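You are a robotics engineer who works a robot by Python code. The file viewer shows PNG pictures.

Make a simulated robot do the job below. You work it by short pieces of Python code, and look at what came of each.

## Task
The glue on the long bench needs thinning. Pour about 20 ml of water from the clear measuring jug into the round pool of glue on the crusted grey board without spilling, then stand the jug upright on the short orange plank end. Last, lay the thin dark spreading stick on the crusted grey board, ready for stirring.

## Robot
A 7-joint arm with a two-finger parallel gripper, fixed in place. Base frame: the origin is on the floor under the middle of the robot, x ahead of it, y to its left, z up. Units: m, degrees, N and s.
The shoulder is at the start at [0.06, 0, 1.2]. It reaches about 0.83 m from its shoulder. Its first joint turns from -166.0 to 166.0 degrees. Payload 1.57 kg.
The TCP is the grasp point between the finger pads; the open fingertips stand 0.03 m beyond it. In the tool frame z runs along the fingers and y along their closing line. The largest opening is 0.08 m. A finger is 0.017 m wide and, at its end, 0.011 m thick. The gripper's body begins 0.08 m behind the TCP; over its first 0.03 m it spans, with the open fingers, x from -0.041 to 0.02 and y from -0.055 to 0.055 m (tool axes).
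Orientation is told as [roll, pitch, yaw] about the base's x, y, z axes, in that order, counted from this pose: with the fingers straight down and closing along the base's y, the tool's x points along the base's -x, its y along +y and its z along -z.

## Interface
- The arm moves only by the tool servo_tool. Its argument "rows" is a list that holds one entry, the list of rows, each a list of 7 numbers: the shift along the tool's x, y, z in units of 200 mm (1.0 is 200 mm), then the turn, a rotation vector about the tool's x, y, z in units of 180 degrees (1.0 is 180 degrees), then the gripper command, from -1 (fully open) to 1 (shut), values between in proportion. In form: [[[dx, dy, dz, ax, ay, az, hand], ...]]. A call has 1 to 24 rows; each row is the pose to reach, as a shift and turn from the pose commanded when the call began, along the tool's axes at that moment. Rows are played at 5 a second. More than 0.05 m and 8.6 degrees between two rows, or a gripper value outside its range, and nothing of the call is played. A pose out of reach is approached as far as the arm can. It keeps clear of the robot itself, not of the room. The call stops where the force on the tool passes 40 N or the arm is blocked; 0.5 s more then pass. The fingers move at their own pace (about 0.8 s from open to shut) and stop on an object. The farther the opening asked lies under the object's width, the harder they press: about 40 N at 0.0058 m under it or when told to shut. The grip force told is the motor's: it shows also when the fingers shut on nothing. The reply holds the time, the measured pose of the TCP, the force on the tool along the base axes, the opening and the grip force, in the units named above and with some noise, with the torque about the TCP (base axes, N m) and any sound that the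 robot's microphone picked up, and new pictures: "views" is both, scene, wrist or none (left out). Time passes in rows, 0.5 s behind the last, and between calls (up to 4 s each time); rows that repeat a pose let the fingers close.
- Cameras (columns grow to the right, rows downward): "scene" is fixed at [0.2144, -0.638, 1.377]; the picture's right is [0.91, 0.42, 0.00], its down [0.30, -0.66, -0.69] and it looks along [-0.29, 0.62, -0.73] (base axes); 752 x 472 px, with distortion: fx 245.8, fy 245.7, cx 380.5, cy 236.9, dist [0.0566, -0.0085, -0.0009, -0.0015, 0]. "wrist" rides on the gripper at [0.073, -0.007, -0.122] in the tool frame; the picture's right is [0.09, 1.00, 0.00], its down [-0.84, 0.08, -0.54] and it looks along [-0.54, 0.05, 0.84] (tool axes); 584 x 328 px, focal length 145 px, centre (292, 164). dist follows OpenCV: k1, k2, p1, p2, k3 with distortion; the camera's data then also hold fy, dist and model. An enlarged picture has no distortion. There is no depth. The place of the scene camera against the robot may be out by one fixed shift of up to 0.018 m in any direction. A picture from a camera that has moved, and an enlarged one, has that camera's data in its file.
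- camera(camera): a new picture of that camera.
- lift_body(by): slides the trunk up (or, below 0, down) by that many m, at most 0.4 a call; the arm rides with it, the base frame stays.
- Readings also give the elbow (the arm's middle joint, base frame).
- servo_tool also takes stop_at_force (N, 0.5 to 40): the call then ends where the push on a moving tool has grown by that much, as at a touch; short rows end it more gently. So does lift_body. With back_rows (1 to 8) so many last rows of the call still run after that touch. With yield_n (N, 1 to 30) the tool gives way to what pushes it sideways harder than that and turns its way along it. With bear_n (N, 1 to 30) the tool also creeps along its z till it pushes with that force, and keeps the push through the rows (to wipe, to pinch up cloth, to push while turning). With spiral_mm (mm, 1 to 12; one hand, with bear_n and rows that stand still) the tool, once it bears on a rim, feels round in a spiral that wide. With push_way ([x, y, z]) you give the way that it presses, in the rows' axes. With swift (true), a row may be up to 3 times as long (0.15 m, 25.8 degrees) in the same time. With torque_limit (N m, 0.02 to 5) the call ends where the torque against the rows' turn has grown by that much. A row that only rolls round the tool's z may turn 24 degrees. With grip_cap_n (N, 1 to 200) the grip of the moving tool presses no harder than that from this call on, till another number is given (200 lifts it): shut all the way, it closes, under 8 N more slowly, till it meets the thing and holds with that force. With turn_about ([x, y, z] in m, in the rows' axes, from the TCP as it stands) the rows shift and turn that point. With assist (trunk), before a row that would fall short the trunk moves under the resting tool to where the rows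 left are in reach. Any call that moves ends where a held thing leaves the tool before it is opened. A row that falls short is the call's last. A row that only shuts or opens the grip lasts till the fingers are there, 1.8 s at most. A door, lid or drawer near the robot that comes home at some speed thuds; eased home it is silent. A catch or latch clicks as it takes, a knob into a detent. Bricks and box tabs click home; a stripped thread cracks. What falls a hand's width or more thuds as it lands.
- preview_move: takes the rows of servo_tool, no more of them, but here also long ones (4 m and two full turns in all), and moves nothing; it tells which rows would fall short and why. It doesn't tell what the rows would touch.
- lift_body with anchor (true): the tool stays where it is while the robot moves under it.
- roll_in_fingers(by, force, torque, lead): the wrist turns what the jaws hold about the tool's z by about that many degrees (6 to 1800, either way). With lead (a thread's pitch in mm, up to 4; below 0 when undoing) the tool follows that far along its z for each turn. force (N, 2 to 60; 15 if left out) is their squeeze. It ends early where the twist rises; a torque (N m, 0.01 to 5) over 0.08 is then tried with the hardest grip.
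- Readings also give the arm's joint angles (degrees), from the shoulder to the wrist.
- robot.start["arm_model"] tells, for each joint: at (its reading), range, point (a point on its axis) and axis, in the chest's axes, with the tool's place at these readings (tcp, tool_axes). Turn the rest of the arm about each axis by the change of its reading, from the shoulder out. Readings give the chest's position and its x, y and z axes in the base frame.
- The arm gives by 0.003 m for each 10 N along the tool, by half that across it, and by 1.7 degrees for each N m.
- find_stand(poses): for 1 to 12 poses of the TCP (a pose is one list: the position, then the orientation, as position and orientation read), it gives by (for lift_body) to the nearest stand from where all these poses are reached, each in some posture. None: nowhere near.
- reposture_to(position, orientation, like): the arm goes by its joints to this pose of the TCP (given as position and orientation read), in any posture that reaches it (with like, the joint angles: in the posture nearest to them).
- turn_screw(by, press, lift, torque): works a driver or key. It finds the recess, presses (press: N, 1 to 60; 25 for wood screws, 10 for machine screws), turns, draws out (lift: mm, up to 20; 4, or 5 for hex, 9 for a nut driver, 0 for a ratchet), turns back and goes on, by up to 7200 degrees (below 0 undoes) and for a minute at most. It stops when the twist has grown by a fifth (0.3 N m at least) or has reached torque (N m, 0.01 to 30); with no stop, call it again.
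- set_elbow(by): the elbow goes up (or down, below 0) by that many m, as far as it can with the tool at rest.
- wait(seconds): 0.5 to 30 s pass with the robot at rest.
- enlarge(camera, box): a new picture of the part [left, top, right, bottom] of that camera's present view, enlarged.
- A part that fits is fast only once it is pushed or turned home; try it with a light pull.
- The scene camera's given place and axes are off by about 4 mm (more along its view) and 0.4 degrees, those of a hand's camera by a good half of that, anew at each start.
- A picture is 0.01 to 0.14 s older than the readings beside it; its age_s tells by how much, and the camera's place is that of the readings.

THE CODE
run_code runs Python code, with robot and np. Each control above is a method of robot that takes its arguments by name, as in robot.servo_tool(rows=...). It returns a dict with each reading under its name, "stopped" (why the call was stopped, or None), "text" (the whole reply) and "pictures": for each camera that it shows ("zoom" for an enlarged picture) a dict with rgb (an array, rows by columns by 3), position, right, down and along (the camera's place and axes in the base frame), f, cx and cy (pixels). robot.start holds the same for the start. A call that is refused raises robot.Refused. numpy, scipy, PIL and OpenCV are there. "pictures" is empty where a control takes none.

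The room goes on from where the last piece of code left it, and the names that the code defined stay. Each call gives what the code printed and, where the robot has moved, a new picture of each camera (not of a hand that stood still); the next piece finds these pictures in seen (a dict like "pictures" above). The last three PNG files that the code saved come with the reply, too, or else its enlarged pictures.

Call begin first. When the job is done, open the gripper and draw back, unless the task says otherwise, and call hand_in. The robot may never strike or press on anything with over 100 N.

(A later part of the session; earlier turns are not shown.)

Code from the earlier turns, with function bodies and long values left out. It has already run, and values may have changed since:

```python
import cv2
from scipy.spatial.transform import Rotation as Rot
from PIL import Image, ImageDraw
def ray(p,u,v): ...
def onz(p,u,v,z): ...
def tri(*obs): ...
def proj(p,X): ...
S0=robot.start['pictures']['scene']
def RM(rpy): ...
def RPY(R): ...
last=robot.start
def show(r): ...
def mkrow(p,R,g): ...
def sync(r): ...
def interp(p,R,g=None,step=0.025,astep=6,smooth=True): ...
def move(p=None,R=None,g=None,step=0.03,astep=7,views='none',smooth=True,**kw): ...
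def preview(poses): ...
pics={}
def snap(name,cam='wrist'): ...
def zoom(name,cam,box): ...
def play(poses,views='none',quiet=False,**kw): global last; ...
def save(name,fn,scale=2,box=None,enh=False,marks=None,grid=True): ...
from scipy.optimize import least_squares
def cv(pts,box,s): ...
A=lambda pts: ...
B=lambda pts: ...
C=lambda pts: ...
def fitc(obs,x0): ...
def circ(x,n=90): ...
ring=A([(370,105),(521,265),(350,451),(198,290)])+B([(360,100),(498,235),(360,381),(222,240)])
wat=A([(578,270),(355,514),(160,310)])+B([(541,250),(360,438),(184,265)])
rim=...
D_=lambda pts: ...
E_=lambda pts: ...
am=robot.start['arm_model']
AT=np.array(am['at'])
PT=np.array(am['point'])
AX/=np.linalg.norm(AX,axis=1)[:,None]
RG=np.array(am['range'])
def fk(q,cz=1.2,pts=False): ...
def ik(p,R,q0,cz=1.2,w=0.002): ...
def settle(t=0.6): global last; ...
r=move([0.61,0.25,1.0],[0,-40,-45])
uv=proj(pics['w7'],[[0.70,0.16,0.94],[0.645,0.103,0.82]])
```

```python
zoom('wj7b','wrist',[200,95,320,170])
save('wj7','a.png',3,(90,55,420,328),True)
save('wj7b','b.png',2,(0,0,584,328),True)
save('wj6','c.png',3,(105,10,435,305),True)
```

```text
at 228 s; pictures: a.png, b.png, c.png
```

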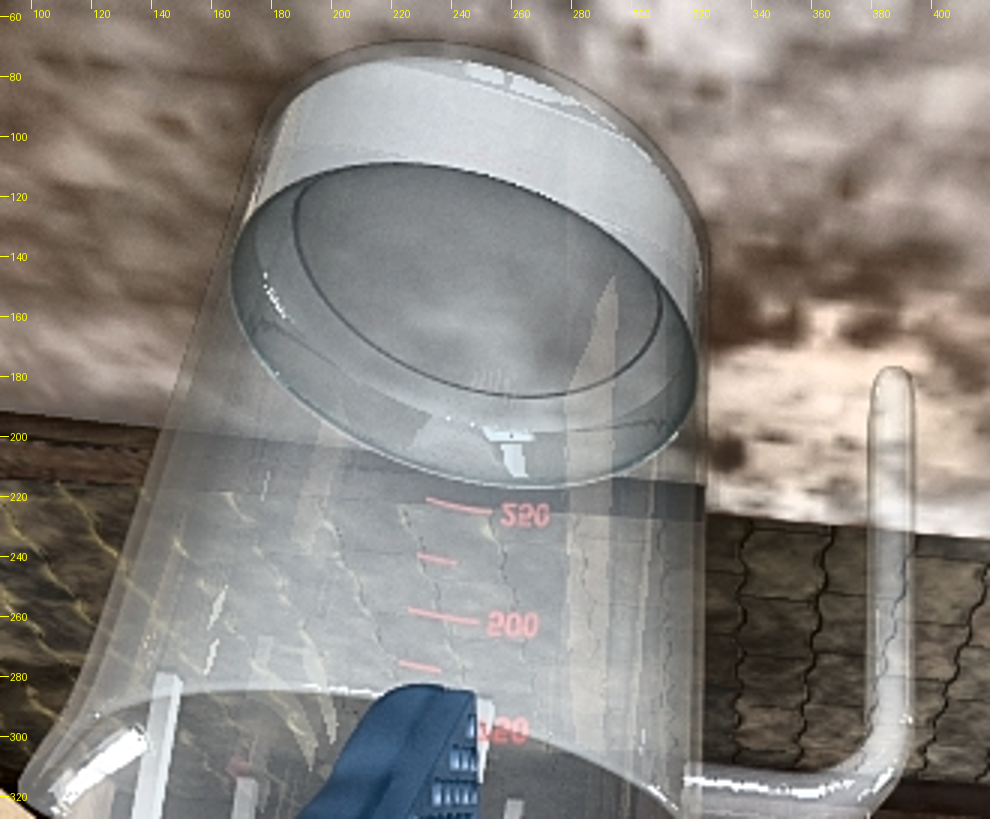

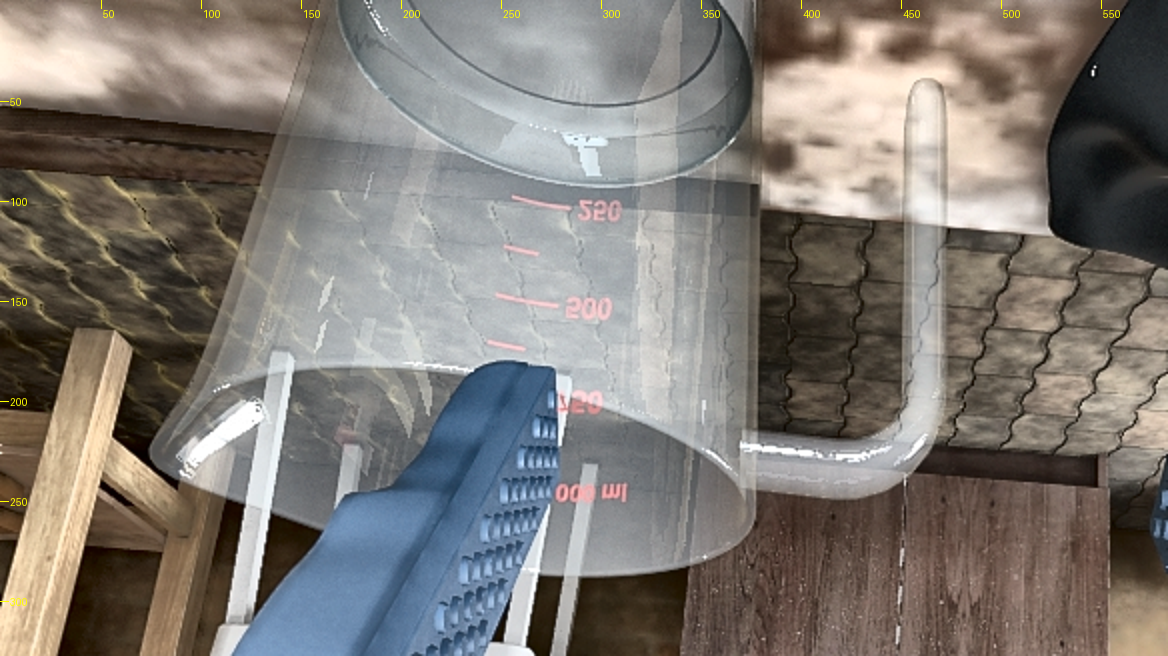

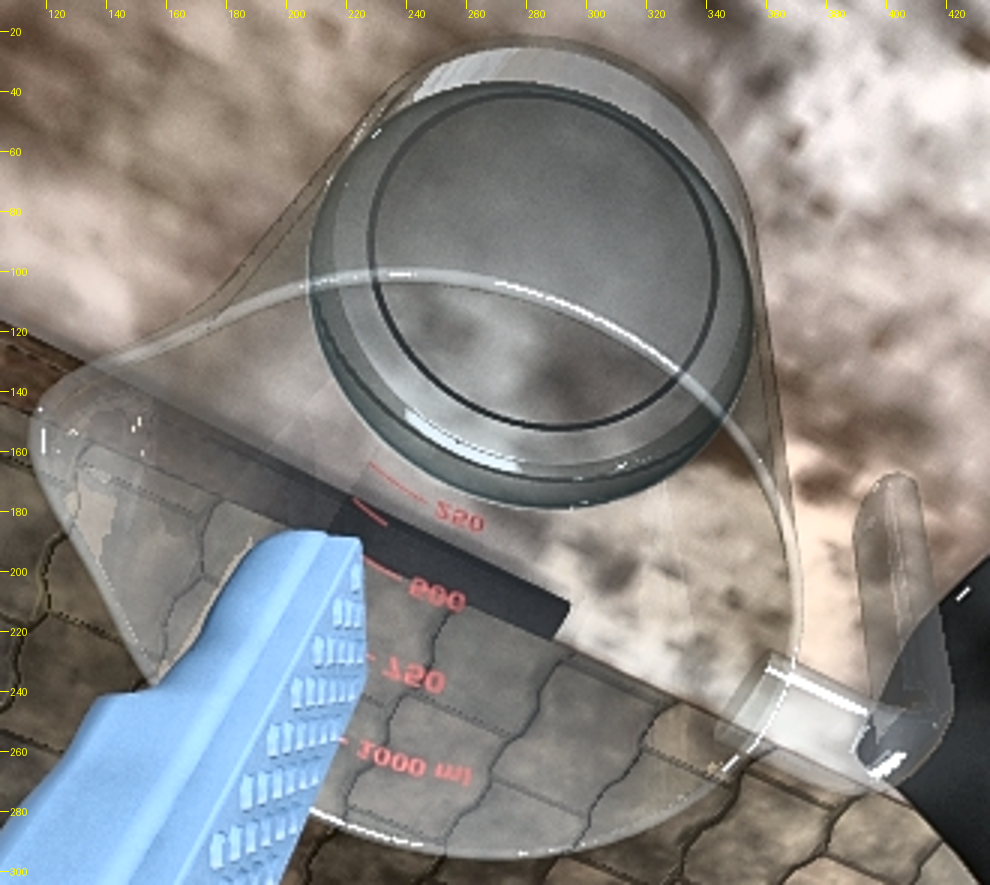

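```python
def look(name,p,rpy,z=True):
    r=move(p,rpy); settle(0.8); snap(name)
    if z: zoom(name+'z','wrist',[146,0,438,164])
    return r
look('w8',[0.50,0.22,1.06],[0,0,-20])
look('w9',[0.50,0.0,1.06],[0,0,-45])
save('w8','a.png',1.5,grid=False);save('w9','b.png',1.5,grid=False)
```

```text
t 230.9 pos [0.4994, 0.2193, 1.0587] ori [0.1, -0.1, -19.6] F [0.1, 0.4, -0.6] T [0.0, -0.03, -0.03] gap 0.0799 gf 0.0 stopped None
   q [-67.0, 96.2, 82.9, 80.5, -94.9, -98.0, 5.4] elbow [0.2029, 0.261, 1.2406] chest [0.0002, 0.0003, 1.2033]
   >> joints allow a turn about the tool's z of: [160.0, -180.0]
t 234.2 pos [0.4987, -0.0008, 1.0603] ori [0.2, 0.2, -44.6] F [-0.1, 0.0, 0.2] T [-0.02, 0.01, 0.0] gap 0.0799 gf 0.1 stopped None
   q [-48.2, 96.2, 81.9, 96.0, -96.8, -97.4, -4.1] elbow [0.2794, 0.2031, 1.2435] chest [-0.0003, 0.0003, 1.207]
   >> joints allow a turn about the tool's z of: [170.0, -170.0]
at 235 s; pictures: scene, wrist, a.png, b.png
```

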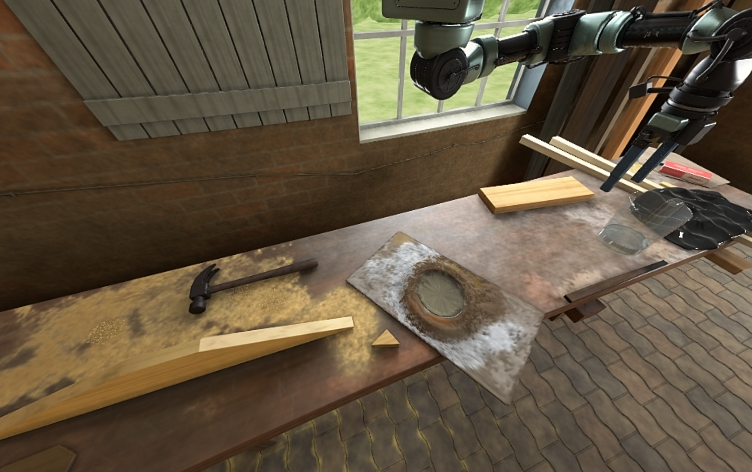

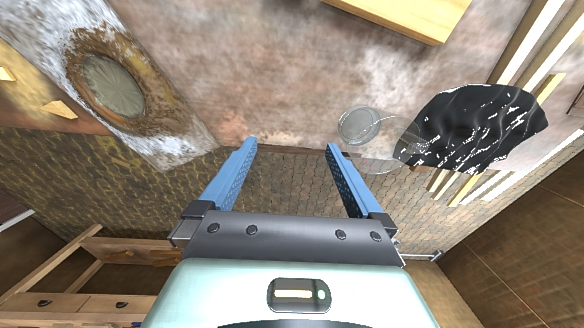

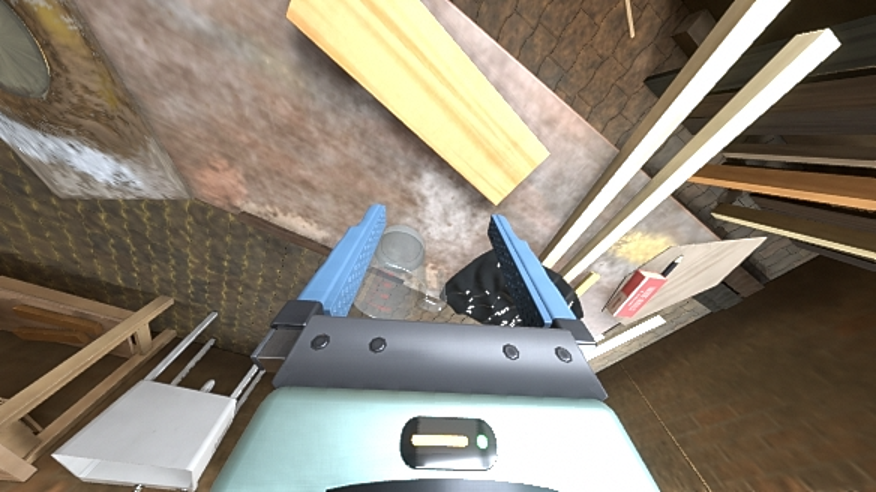

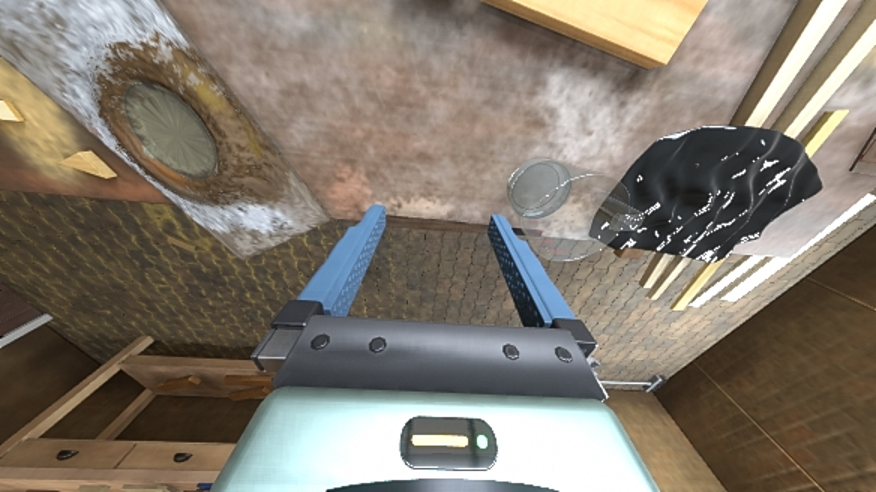

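```python
look('w10',[0.42,-0.22,1.02],[0,0,-45])
look('w11',[0.33,-0.33,1.0],[0,0,-60])
save('w10','a.png',1.5,grid=False);save('w11z','b.png',1.5,grid=False)
```

```text
t 237.8 pos [0.4194, -0.219, 1.0175] ori [0.3, 0.0, -44.5] F [0.3, 0.0, 0.7] T [0.0, -0.04, 0.02] gap 0.0799 gf 0.0 stopped None
   q [-19.8, 94.0, 87.0, 102.5, -94.4, -92.2, -38.3] elbow [0.3535, 0.0744, 1.2318] chest [0.0, 0.0005, 1.207]
   >> joints allow a turn about the tool's z of: [210.0, -130.0]
t 240.6 pos [0.33, -0.3306, 0.9997] ori [0.1, 0.0, -59.6] F [-0.3, 0.5, -1.1] T [-0.01, -0.01, 0.02] gap 0.0799 gf 0.1 stopped None
   q [0.0, 94.0, 89.1, 101.1, -94.0, -90.1, -41.5] elbow [0.3584, -0.0326, 1.2208] chest [0.0008, 0.0, 1.2005]
   >> joints allow a turn about the tool's z of: [210.0, -130.0]
at 241 s; pictures: scene, wrist, a.png, b.png
```

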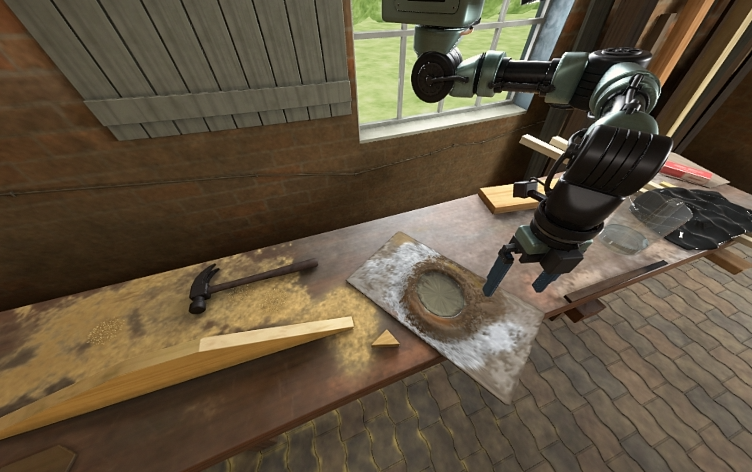

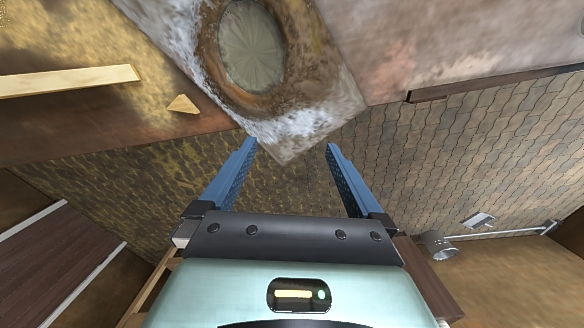

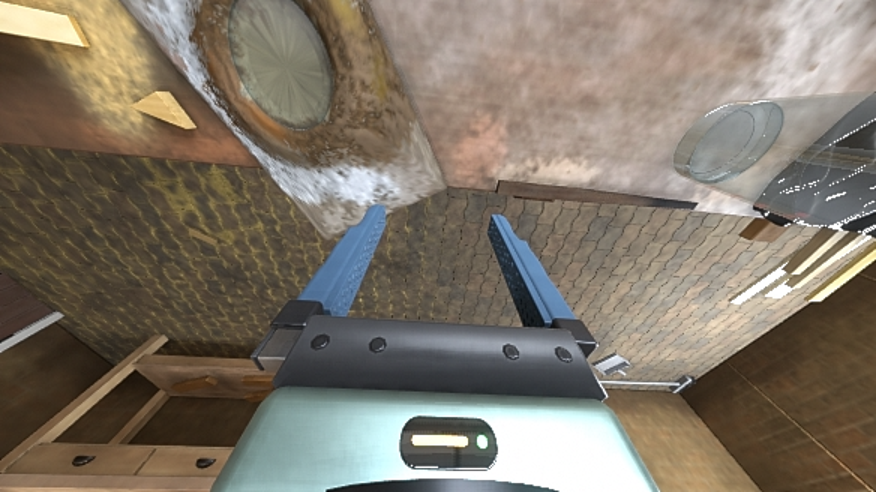

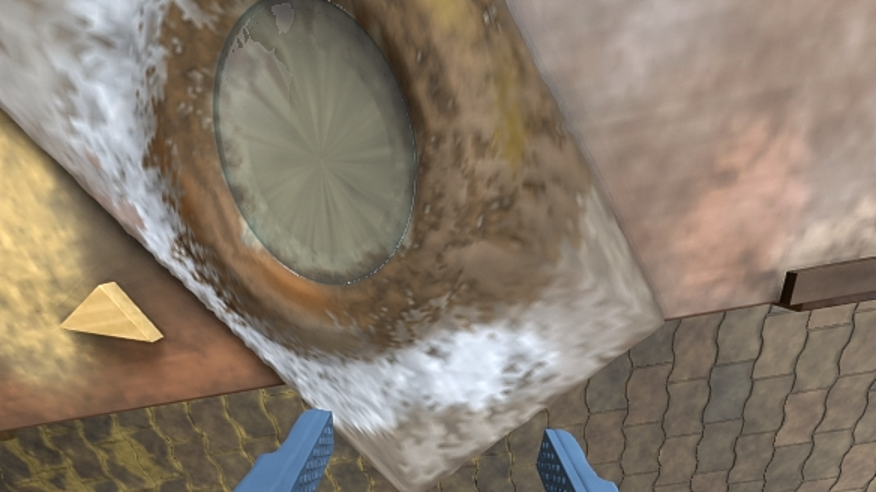

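```python
print(tri((pics['w11'],252,52),(pics['w10'],187,42),(pics['w9'],111,88)))
look('w12',[0.24,-0.25,0.98],[0,0,-60])
look('w13',[0.22,-0.27,0.98],[0,0,-120])
save('w12z','a.png',1.5,grid=False);save('w13z','b.png',1.5,grid=False)
```

```text
(array([ 0.2155, -0.2879,  0.8169]), [0.0034, 0.0002, 0.0032])
t 243.1 pos [0.2407, -0.2498, 0.98] ori [0.1, -0.1, -59.6] F [0.2, 0.3, 0.4] T [0.03, -0.02, 0.01] gap 0.0799 gf 0.0 stopped None
   q [-10.8, 92.2, 90.6, 130.1, -91.1, -88.2, -59.7] elbow [0.3613, 0.0256, 1.2137] chest [-0.0008, 0.0002, 1.204]
   >> joints allow a turn about the tool's z of: [230.0, -110.0]
t 246.8 pos [0.221, -0.2715, 0.9788] ori [0.0, 0.1, -119.8] F [0.1, 0.3, -0.3] T [-0.02, 0.01, 0.02] gap 0.0799 gf 0.0 stopped None
   q [-4.9, 90.4, 91.1, 128.5, -89.7, -89.0, -3.8] elbow [0.3613, -0.0062, 1.21] chest [0.0001, -0.0001, 1.2093]
   >> joints allow a turn about the tool's z of: [170.0, -170.0]
at 248 s; pictures: scene, wrist, a.png, b.png
```

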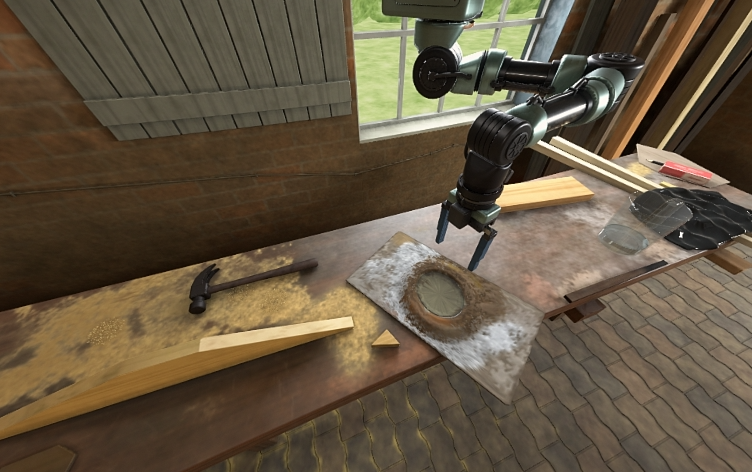

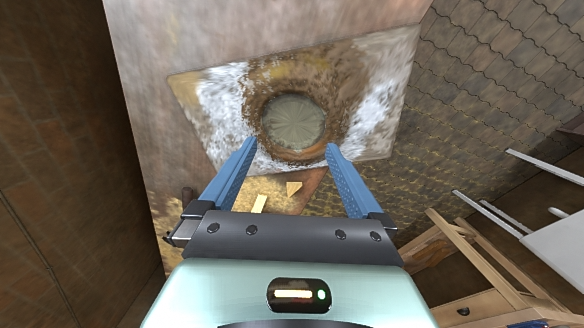

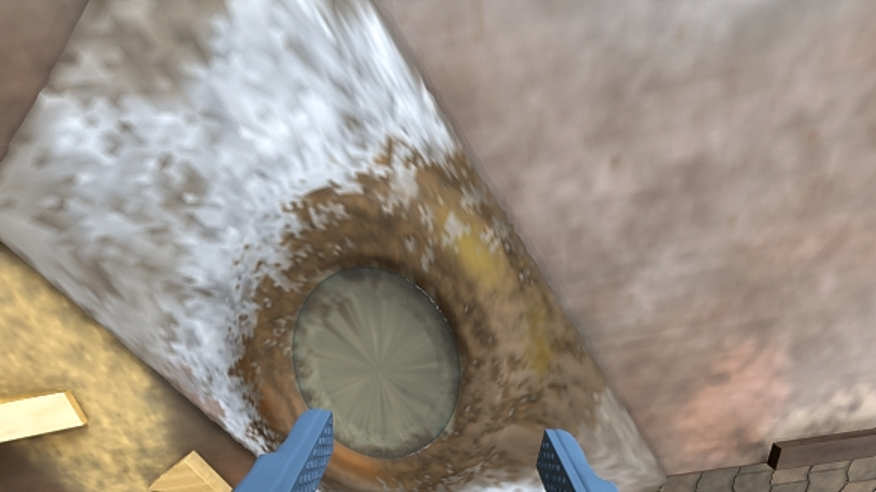

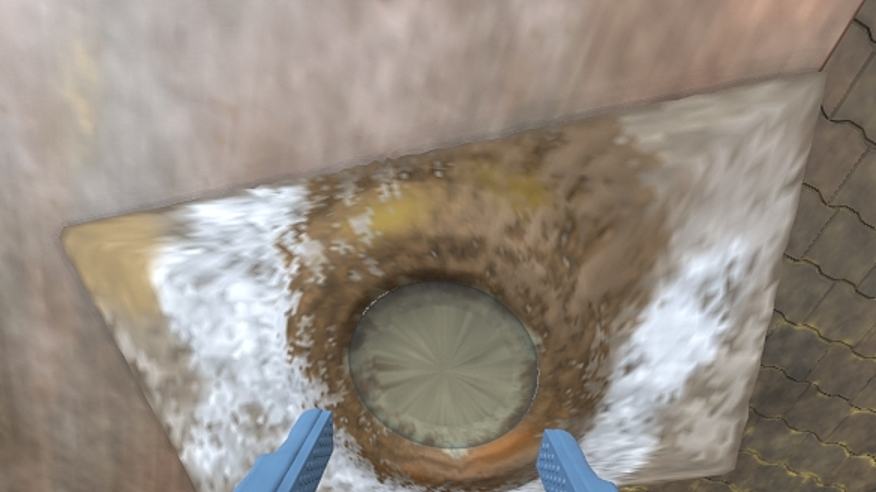

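```python
X0,X1,Y0,Y1,RES=-0.2,0.95,-0.65,0.55,0.001
gx,gy=np.meshgrid(np.arange(X0,X1,RES),np.arange(Y0,Y1,RES))
hand=np.zeros((328,584),np.uint8)
cv2.fillPoly(hand,[np.array([[135,328],[160,235],[175,195],[225,150],[250,130],[262,135],[245,205],[340,205],[320,140],[338,137],[400,205],[412,270],[445,328]])],255)
def ortho(p,z=0.80,wrist=True,base=None):
    X=np.stack([gx.ravel(),gy.ravel(),np.full(gx.size,z)],1)
    dep=(X-p['position'])@p['along']
    uv=proj(p,X).astype(np.float32); uv[dep<0.05]=-1e4
    m=uv.reshape(*gx.shape,2)
    im=cv2.remap(np.array(p['rgb']).astype(np.uint8),m[...,0],m[...,1],cv2.INTER_CUBIC)
    H,W=p['rgb'].shape[:2]
    ok=(m[...,0]>3)&(m[...,0]<W-4)&(m[...,1]>3)&(m[...,1]<H-4)
    if wrist:
        ub=proj(base or p,X).astype(np.float32).reshape(*gx.shape,2)
        ok&=cv2.remap(hand,ub[...,0],ub[...,1],cv2.INTER_NEAREST)==0
    return im,ok
zoom('sA','scene',[330,200,570,410]);zoom('sB','scene',[460,150,720,330]);zoom('sC','scene',[160,210,420,400])
names=['w6','w8','w9','w10','w11','w12','w13','w8z','w9z','w10z','w11z','w12z','w13z','sA','sB','sC']
sift=cv2.SIFT_create(contrastThreshold=0.015)
F={}
for n in names:
    im,ok=ortho(pics[n],wrist=n[0]=='w',base=pics[n[:-1]] if n[-1]=='z' else None)
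    g=cv2.createCLAHE(2.0,(12,12)).apply(cv2.cvtColor(im,cv2.COLOR_RGB2GRAY))
    k,d=sift.detectAndCompute(g,cv2.erode(ok.astype(np.uint8)*255,np.ones((15,15))))
    xy=np.array([q.pt for q in k])*RES+[X0,Y0]
    F[n]=(xy,d,np.array([q.size for q in k]),np.array([q.angle for q in k]))
    if n=='sA' or n=='w13': Image.fromarray(im[::-1]).save(n+'o.png')
M=[]
bf=cv2.BFMatcher()
for i,a in enumerate(names):
    for b in names[i+1:]:
        if a.rstrip('z')==b.rstrip('z') or (a[0]=='s' and b[0]=='s'): continue
        mask=(np.linalg.norm(F[a][0][:,None]-F[b][0][None],axis=2)<0.04).astype(np.uint8)
        for m in bf.knnMatch(F[a][1],F[b][1],k=2,mask=mask):
            if len(m)==2 and m[0].distance<0.6*m[1].distance and m[0].distance<200:
                ia,ib=m[0].queryIdx,m[0].trainIdx
                if F[a][2][ia]>25 or abs((F[a][3][ia]-F[b][3][ib]+180)%360-180)>25: continue
                M.append((a,proj(pics[a],[*F[a][0][ia],.8])[0],b,proj(pics[b],[*F[b][0][ib],.8])[0]))
print(len(M),sum(m[2][0]=='s' for m in M))
```

```text
42997 14559
at 248 s; pictures: w13o.png, sAo.png
```

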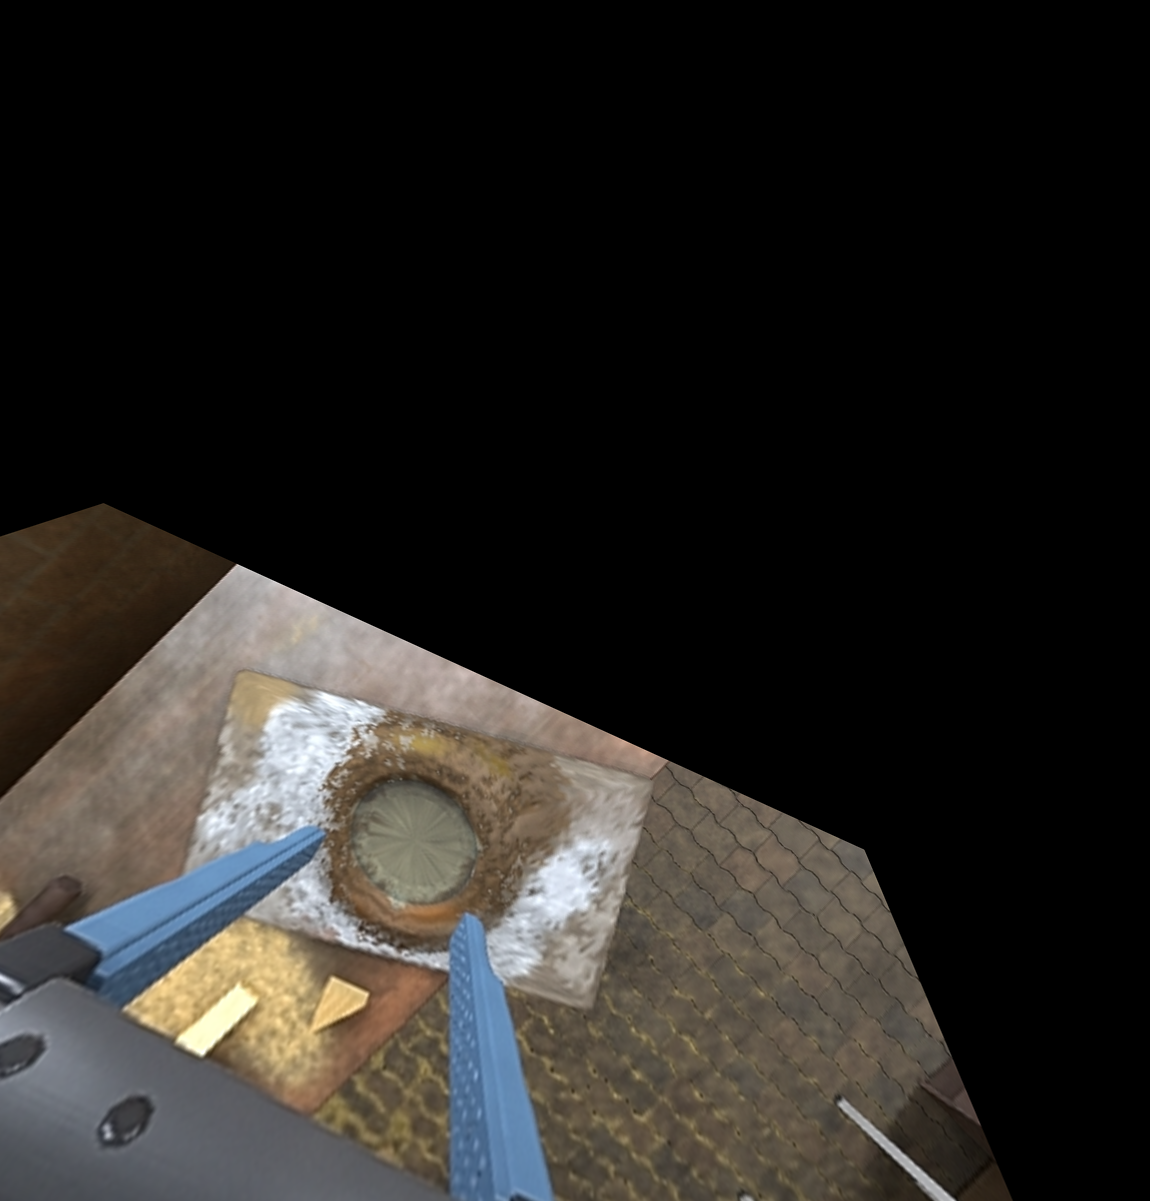

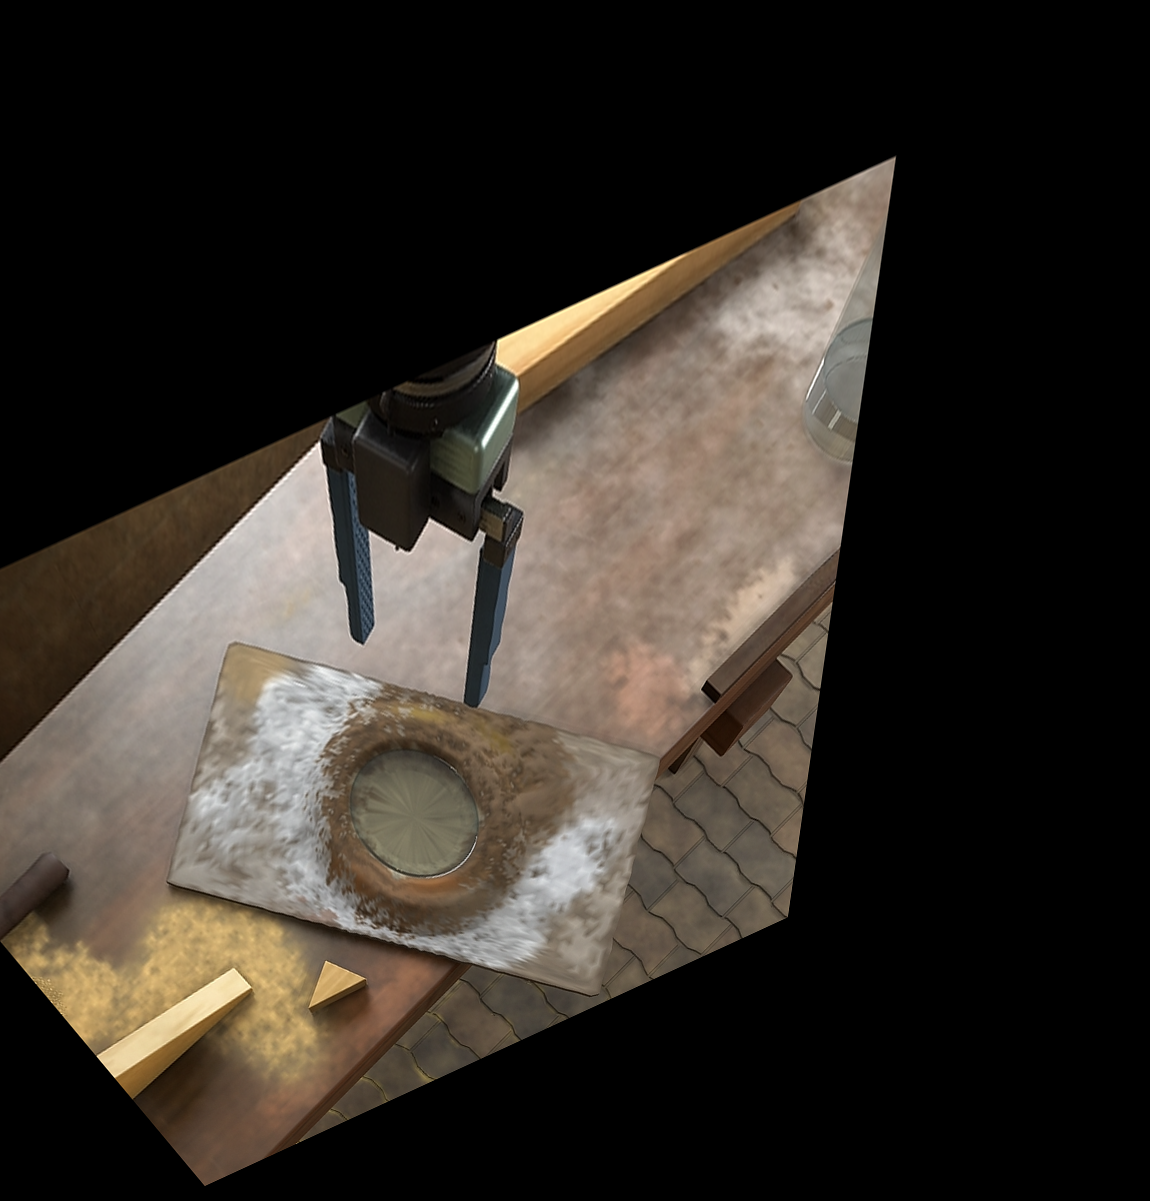

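```python
def camR(p):
    R=np.stack([p['right'],p['down'],p['along']],1); u,s,vt=np.linalg.svd(R); return u@vt
def nrm(p,uv):
    v=np.array([(uv[0]-p['cx'])/p['f'],(uv[1]-p['cy'])/p['f'],1]);return v/np.linalg.norm(v)
allR={n:camR(pics[n]) for n in names}
Ra=np.array([allR[m[0]] for m in M]);Rb=np.array([allR[m[2]] for m in M])
Oa=np.array([pics[m[0]]['position'] for m in M]);Ob=np.array([pics[m[2]]['position'] for m in M])
Va=np.array([nrm(pics[m[0]],m[1]) for m in M]);Vb=np.array([nrm(pics[m[2]],m[3]) for m in M])
sb=np.array([m[2][0]=='s' for m in M])
def geo(x,idx=slice(None)):
    dw=Rot.from_rotvec(x[3:6]).as_matrix();ds=Rot.from_rotvec(x[9:12]).as_matrix()
    s=sb[idx][:,None]
    oa=Oa[idx]+Ra[idx]@x[:3];da=np.einsum('nij,nj->ni',Ra[idx],Va[idx]@dw.T)
    ob=Ob[idx]+np.where(s,Rb[idx]@x[6:9],Rb[idx]@x[:3]);db=np.einsum('nij,nj->ni',Rb[idx],np.where(s,Vb[idx]@ds.T,Vb[idx]@dw.T))
    n=np.cross(da,db);nn=np.linalg.norm(n,axis=1);w=ob-oa
    e=np.einsum('ni,ni->n',w,n)/nn
    ta=np.einsum('ni,ni->n',np.cross(w,db),n)/nn**2;tb=np.einsum('ni,ni->n',np.cross(w,da),n)/nn**2
    return e,(oa+da*ta[:,None]+ob+db*tb[:,None])/2,nn
e,Pw,nn=geo(np.zeros(12))
good=(np.abs(Pw[:,2]-0.81)<0.05)&(nn>0.2)
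print('before',np.median(np.abs(e[good&~sb])),np.median(np.abs(e[good&sb])))
idx=np.where(good)[0]
sig=np.r_[[.003]*3,[.005]*3,[.012]*3,[.008]*3]
sol=least_squares(lambda x:np.r_[geo(x,idx)[0]/0.0005,x/sig*3],np.zeros(12),loss='cauchy',x_scale=sig)
xc=sol.x;print(xc[:3],np.degrees(xc[3:6]),xc[6:9],np.degrees(xc[9:]))
e,Pw,nn=geo(xc)
print('after',np.median(np.abs(e[good&~sb])),np.median(np.abs(e[good&sb])))
g2=good&(np.abs(e)<0.0005)&(nn>0.35)
import matplotlib; matplotlib.use('Agg'); import matplotlib.pyplot as plt
plt.figure(figsize=(11,10));plt.scatter(Pw[g2,0],Pw[g2,1],c=Pw[g2,2],s=5,cmap='turbo',vmin=.79,vmax=.84);plt.colorbar();plt.axis('equal');plt.grid();plt.savefig('h.png',dpi=90);plt.close()
bn=g2&(Pw[:,0]>0.35)&(Pw[:,0]<0.55)&(Pw[:,1]>-0.12)&(Pw[:,1]<0.08)
print('bench',np.median(Pw[bn&~sb,2]),np.median(Pw[bn&sb,2]))
```

```text
before 0.0008982767864238625 0.00609780365448097
[ 0.0005  0.0001 -0.0066] [-0.2979  0.2311 -0.0224] [-0.0023  0.0115  0.0105] [-0.207   0.4669 -0.0019]
after 0.0005779296504824211 0.00042133150018918716
Traceback (most recent call last):
  File "code20", line 30, in <module>
    import matplotlib; matplotlib.use('Agg'); import matplotlib.pyplot as plt
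    ^^^^^^^^^^^^^^^^^
ModuleNotFoundError: No module named 'matplotlib'
at 248 s; pictures: none, as the robot has not moved
```

```python
import collections
pa=collections.defaultdict(list)
for i in idx: pa[(M[i][0],M[i][2])].append(i)
for k,v in pa.items():
    if len(v)>250 and 'z' in k[0]:
        v=np.array(v);b=v[(Pw[v,0]>0.3)&(Pw[v,1]>-0.15)&(Pw[v,1]<0.05)&(Pw[v,0]<0.5)]
        print(k,len(v),round(np.median(e[v])*1e3,2),round(np.median(np.abs(e[v]-np.median(e[v])))*1e3,2), round(np.median(Pw[b,2]),4) if len(b)>10 else '')
def hmap(P,fn,lo,hi,box=(X0,X1,Y0,Y1),res=0.001):
    im=np.zeros((int((box[3]-box[2])/res),int((box[1]-box[0])/res),3),np.uint8)
    cm_=cv2.applyColorMap(np.arange(256,dtype=np.uint8)[None],cv2.COLORMAP_TURBO)[0][:,::-1]
    for p in P:
        cv2.circle(im,(int((p[0]-box[0])/res),int((box[3]-p[1])/res)),2,[int(c) for c in cm_[int(np.clip((p[2]-lo)/(hi-lo),0,1)*255)]],-1)
    im[:12,:256]=cm_[None]
    Image.fromarray(im).save(fn)
g2=good&(np.abs(e)<0.001)&(nn>0.35)
hmap(Pw[g2],'h.png',0.79,0.84)
```

```text
('w8z', 'w9z') 466 0.56 0.25 0.8042
('w8z', 'sA') 391 -0.1 0.22 0.8044
('w8z', 'sB') 372 -0.1 0.24 0.8042
('w9z', 'w10z') 553 -0.4 0.27 0.8031
('w9z', 'w11z') 280 0.4 0.16 0.8025
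('w9z', 'w12z') 253 0.03 0.17 0.8049
('w9z', 'sA') 672 -0.72 0.21 0.8042
('w9z', 'sB') 619 -0.7 0.19 0.8039
('w10z', 'w11z') 541 0.46 0.22 0.8025
('w10z', 'w12z') 317 -1.34 0.21 0.8072
('w10z', 'w13z') 417 -0.4 0.26 
('w10z', 'sA') 599 -0.14 0.26 0.8051
('w10z', 'sB') 441 -0.1 0.27 0.8047
('w11z', 'w12z') 407 -1.68 0.42 0.8032
('w11z', 'w13z') 439 0.21 0.17 
('w11z', 'sA') 588 -0.45 0.23 0.8074
('w12z', 'sA') 606 -0.43 0.32 0.8046
('w12z', 'sC') 396 -0.35 0.18 
('w13z', 'sA') 532 0.19 0.17
at 248 s; pictures: h.png
```

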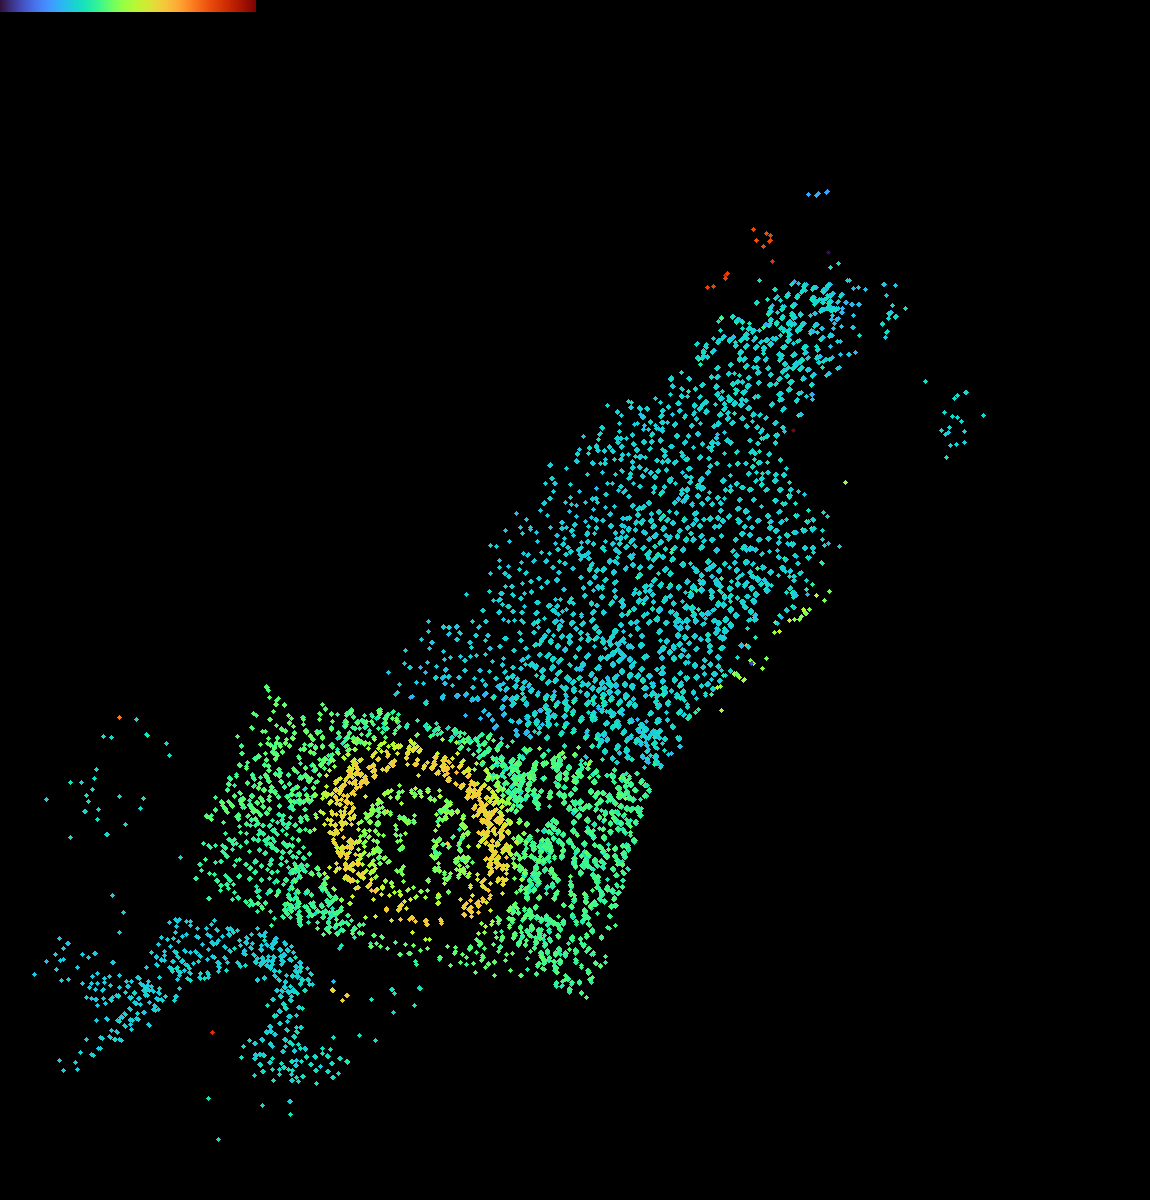

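```python
r=move([0.42,-0.08,0.98],[0,0,-45])
r=move([0.42,-0.08,0.86],[0,0,-45]); settle(); snap('w14')
r=move([0.42,-0.08,0.815],step=0.002,smooth=False,stop_at_force=3)
r=robot.wait(seconds=1);show(r)
r=move([0.42,-0.08,0.90],[0,0,-45])
```

```text
t 251.5 pos [0.4198, -0.0805, 0.9808] ori [0.0, -0.3, -44.8] F [-0.3, -1.1, 0.4] T [-0.01, 0.0, -0.01] gap 0.0799 gf 0.0 stopped None
   q [-45.6, 89.1, 91.1, 116.1, -88.6, -89.2, -25.6] elbow [0.2918, 0.1934, 1.2102] chest [-0.0007, -0.0003, 1.2142]
   >> joints allow a turn about the tool's z of: [190.0, -140.0]
t 253.0 pos [0.4197, -0.0805, 0.8592] ori [0.0, -0.3, -45.0] F [0.5, 0.0, 0.5] T [0.04, 0.0, 0.03] gap 0.0799 gf 0.1 stopped None
   q [-44.7, 78.7, 105.8, 111.1, -73.5, -79.6, -24.5] elbow [0.2898, 0.1865, 1.1464] chest [0.0002, -0.0004, 1.214]
   >> joints allow a turn about the tool's z of: [200.0, -170.0]
t 257.5 pos [0.4191, -0.0805, 0.8304] ori [0.0, -0.2, -44.8] F [-0.1, 0.9, 1.6] T [0.0, 0.01, 0.01] gap 0.0799 gf 0.0 stopped stopped in row 17: the force on the tool changed by as much as was asked; the commanded pose now lies on the row's line, as far along as the tool got
   q [-43.9, 76.3, 109.3, 108.1, -70.4, -76.4, -24.0] elbow [0.286, 0.1802, 1.1335] chest [0.0001, 0.0005, 1.2144]
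   >> joints allow a turn about the tool's z of: [200.0, -180.0]
   >> stopped in row 17: the force on the tool changed by as much as was asked; the commanded pose now lies on the row's line, as far along as the tool got
t 258.5 pos [0.4192, -0.0805, 0.8304] ori [0.0, -0.2, -44.8] F [0.0, -0.5, 0.1] T [0.02, 0.03, 0.02] gap 0.0799 gf 0.0 stopped None
   q [-43.9, 76.3, 109.3, 108.1, -70.4, -76.4, -23.9] elbow [0.286, 0.1802, 1.1335] chest [0.0002, 0.0005, 1.2145]
   >> mean force: [0.14, 0.06, 0.27]
t 259.7 pos [0.4204, -0.0795, 0.8989] ori [0.2, 0.2, -45.0] F [0.0, 0.1, 0.0] T [-0.03, -0.02, 0.0] gap 0.0799 gf 0.2 stopped None
   q [-45.0, 81.7, 101.0, 113.4, -77.8, -83.6, -25.0] elbow [0.289, 0.1864, 1.1659] chest [0.0002, 0.0005, 1.2144]
   >> joints allow a turn about the tool's z of: [190.0, -160.0]
at 260 s; pictures: scene, wrist
```

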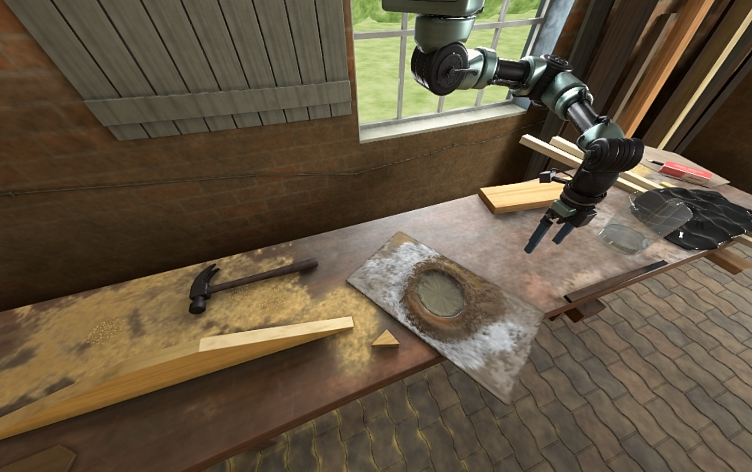

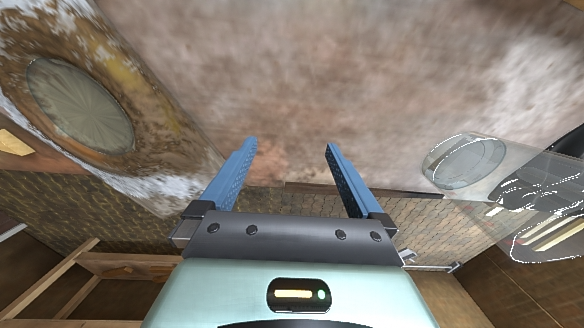

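```python
bidx=np.where(good&(np.abs(Pw[:,2]-0.804)<0.004)&(Pw[:,0]>0.33)&(Pw[:,0]<0.6)&(Pw[:,1]>-0.12)&(Pw[:,1]<0.2)&((Pw[:,0]-Pw[:,1])<0.6)&(nn>0.35))[0]
for hp in [0,0.5]:
    Va=np.array([nrm(pics[m[0]],m[1]+hp) for m in M]);Vb=np.array([nrm(pics[m[2]],m[3]+hp) for m in M])
    sol=least_squares(lambda x:np.r_[geo(x,idx)[0]/0.0005,(geo(x,bidx)[1][:,2]-0.8)/0.001,x/sig*3],np.zeros(12),loss='cauchy',x_scale=sig)
    x=sol.x;e,P_,nn=geo(x);print(hp,sol.cost,x[:3],np.degrees(x[3:6]),x[6:9],np.degrees(x[9:]),np.median(np.abs(e[good&~sb])),np.median(np.abs(e[good&sb])),np.median(P_[bidx,2]))
    if hp==0 or sol.cost<best[0]: best=(sol.cost,hp,x,P_,e)
_,HP,xc,Pw,e=best
def corr(p):
    if p.get('corr'): return p
    q=dict(p);R=camR(p); x=xc[6:] if np.linalg.norm(np.array(p['position'])-S0['position'])<1e-3 else xc[:6]
    q['position']=np.array(p['position'])+R@x[:3];R2=R@Rot.from_rotvec(x[3:6]).as_matrix()
    q['right'],q['down'],q['along']=R2.T; q['cx']=p['cx']-HP;q['cy']=p['cy']-HP;q['corr']=True
    return q
raw=dict(pics)
for k in pics: pics[k]=corr(pics[k])
def snap(name,cam='wrist'):
    pics[name]=corr(robot.camera(camera=cam)['pictures'][cam]); return pics[name]
def zoom(name,cam,box):
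    pics[name]=corr(robot.enlarge(camera=cam,box=[int(b) for b in box])['pictures']['zoom']); return pics[name]
G7=lambda pts:[('wj7',*q) for q in cv(pts,(90,55),3)]
G7b=lambda pts:[('wj7b',*q) for q in cv(pts,(0,0),2)]
G6=lambda pts:[('wj6',*q) for q in cv(pts,(105,10),3)]
ring3=ring+E_([(280,85),(418,220),(265,372),(132,235)])+G7([(296,215),(530,396),(660,310),(380,335)])+G6([(371,240),(530,94),(716,280),(560,428)])
wat3=wat+E_([(470,230),(270,433),(106,270)])+G7([(400,163),(232,265),(530,487),(697,375),(600,245)])+G6([(308,265),(510,81),(753,310),(555,508)])
rim3=rim+E_([(649,380),(340,670),(76,460),(520,155),(200,640)])+G6([(400,268),(600,307),(803,600),(500,859),(700,800)])+G7b([(400,365),(650,425),(756,515),(600,577)])
base3=G7([(420,39),(600,115),(300,80)])+G6([(530,36),(640,62),(440,60)])
for n,o in [('ring',ring3),('wat',wat3),('rim',rim3)]: print(n,fitc(o,[.65,.1,.85,.04]))
cr=fitc(ring3,[.65,.1,.85,.04])[0];cw=fitc(wat3,[.65,.1,.85,.04])[0];cm=fitc(rim3,[.65,.1,.85,.04])[0]
print([np.linalg.norm(onz(pics[n],u,v,.802)[:2]-cr[:2]) for n,u,v in base3])
save('sj1','c.png',2,(110,50,620,430),True,marks=[(proj(pics['sj1'],circ(c)),col) for c,col in [(cr,'red'),(cw,'blue'),(cm,'lime')]])
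T=lambda *o:tri(*[(pics[n],u,v) for n,u,v in sum(o,[])])
print('spout',T(A([(160,108)]),B([(130,148)]),G6([(29,440)]),G7b([(150,455)])))
print('handle tip',T(G7([(892,367)]),G6([(895,476)]),A([(590,575)]),B([(565,488)])))
print('handle knee',T(G7b([(905,460)]),G6([(910,745)]),B([(605,665)]),C([(810,185)])))
```

```text
0 20921.11743805017 [ 0.0006 -0.0032 -0.0036] [-0.5135  0.1879  0.0179] [-0.0025  0.0129  0.0137] [-0.3233  0.497   0.067 ] 0.0006018418638991043 0.00043887111372043635 0.8000385302882642
0.5 18489.6933335928 [-0.     -0.0037 -0.0036] [-0.4552  0.1645  0.0226] [-0.0034  0.0125  0.013 ] [-0.3248  0.4903  0.0411] 0.000516377798035608 0.0003673238964696405 0.8000386809500037
ring (array([0.6448, 0.104 , 0.8093, 0.0402]), np.float64(0.00348554347311638))
wat (array([0.6444, 0.104 , 0.8323, 0.0493]), np.float64(0.0020627715241808772))
rim (array([0.6437, 0.1045, 0.9456, 0.0595]), np.float64(0.001955302421383427))
[np.float64(0.05029752777066012), np.float64(0.04740344969984339), np.float64(0.04830224705536195), np.float64(0.050262129995540486), np.float64(0.0507254889692193), np.float64(0.04970267351855444)]
spout (array([0.5951, 0.0518, 0.944 ]), [0.0011, 0.0009, 0.003, 0.0018])
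handle tip (array([0.7061, 0.1734, 0.8282]), [0.002, 0.0008, 0.0019, 0.0003])
handle knee (array([0.7103, 0.1696, 0.9261]), [0.0033, 0.0026, 0.002, 0.0011])
at 260 s; pictures: c.png
```

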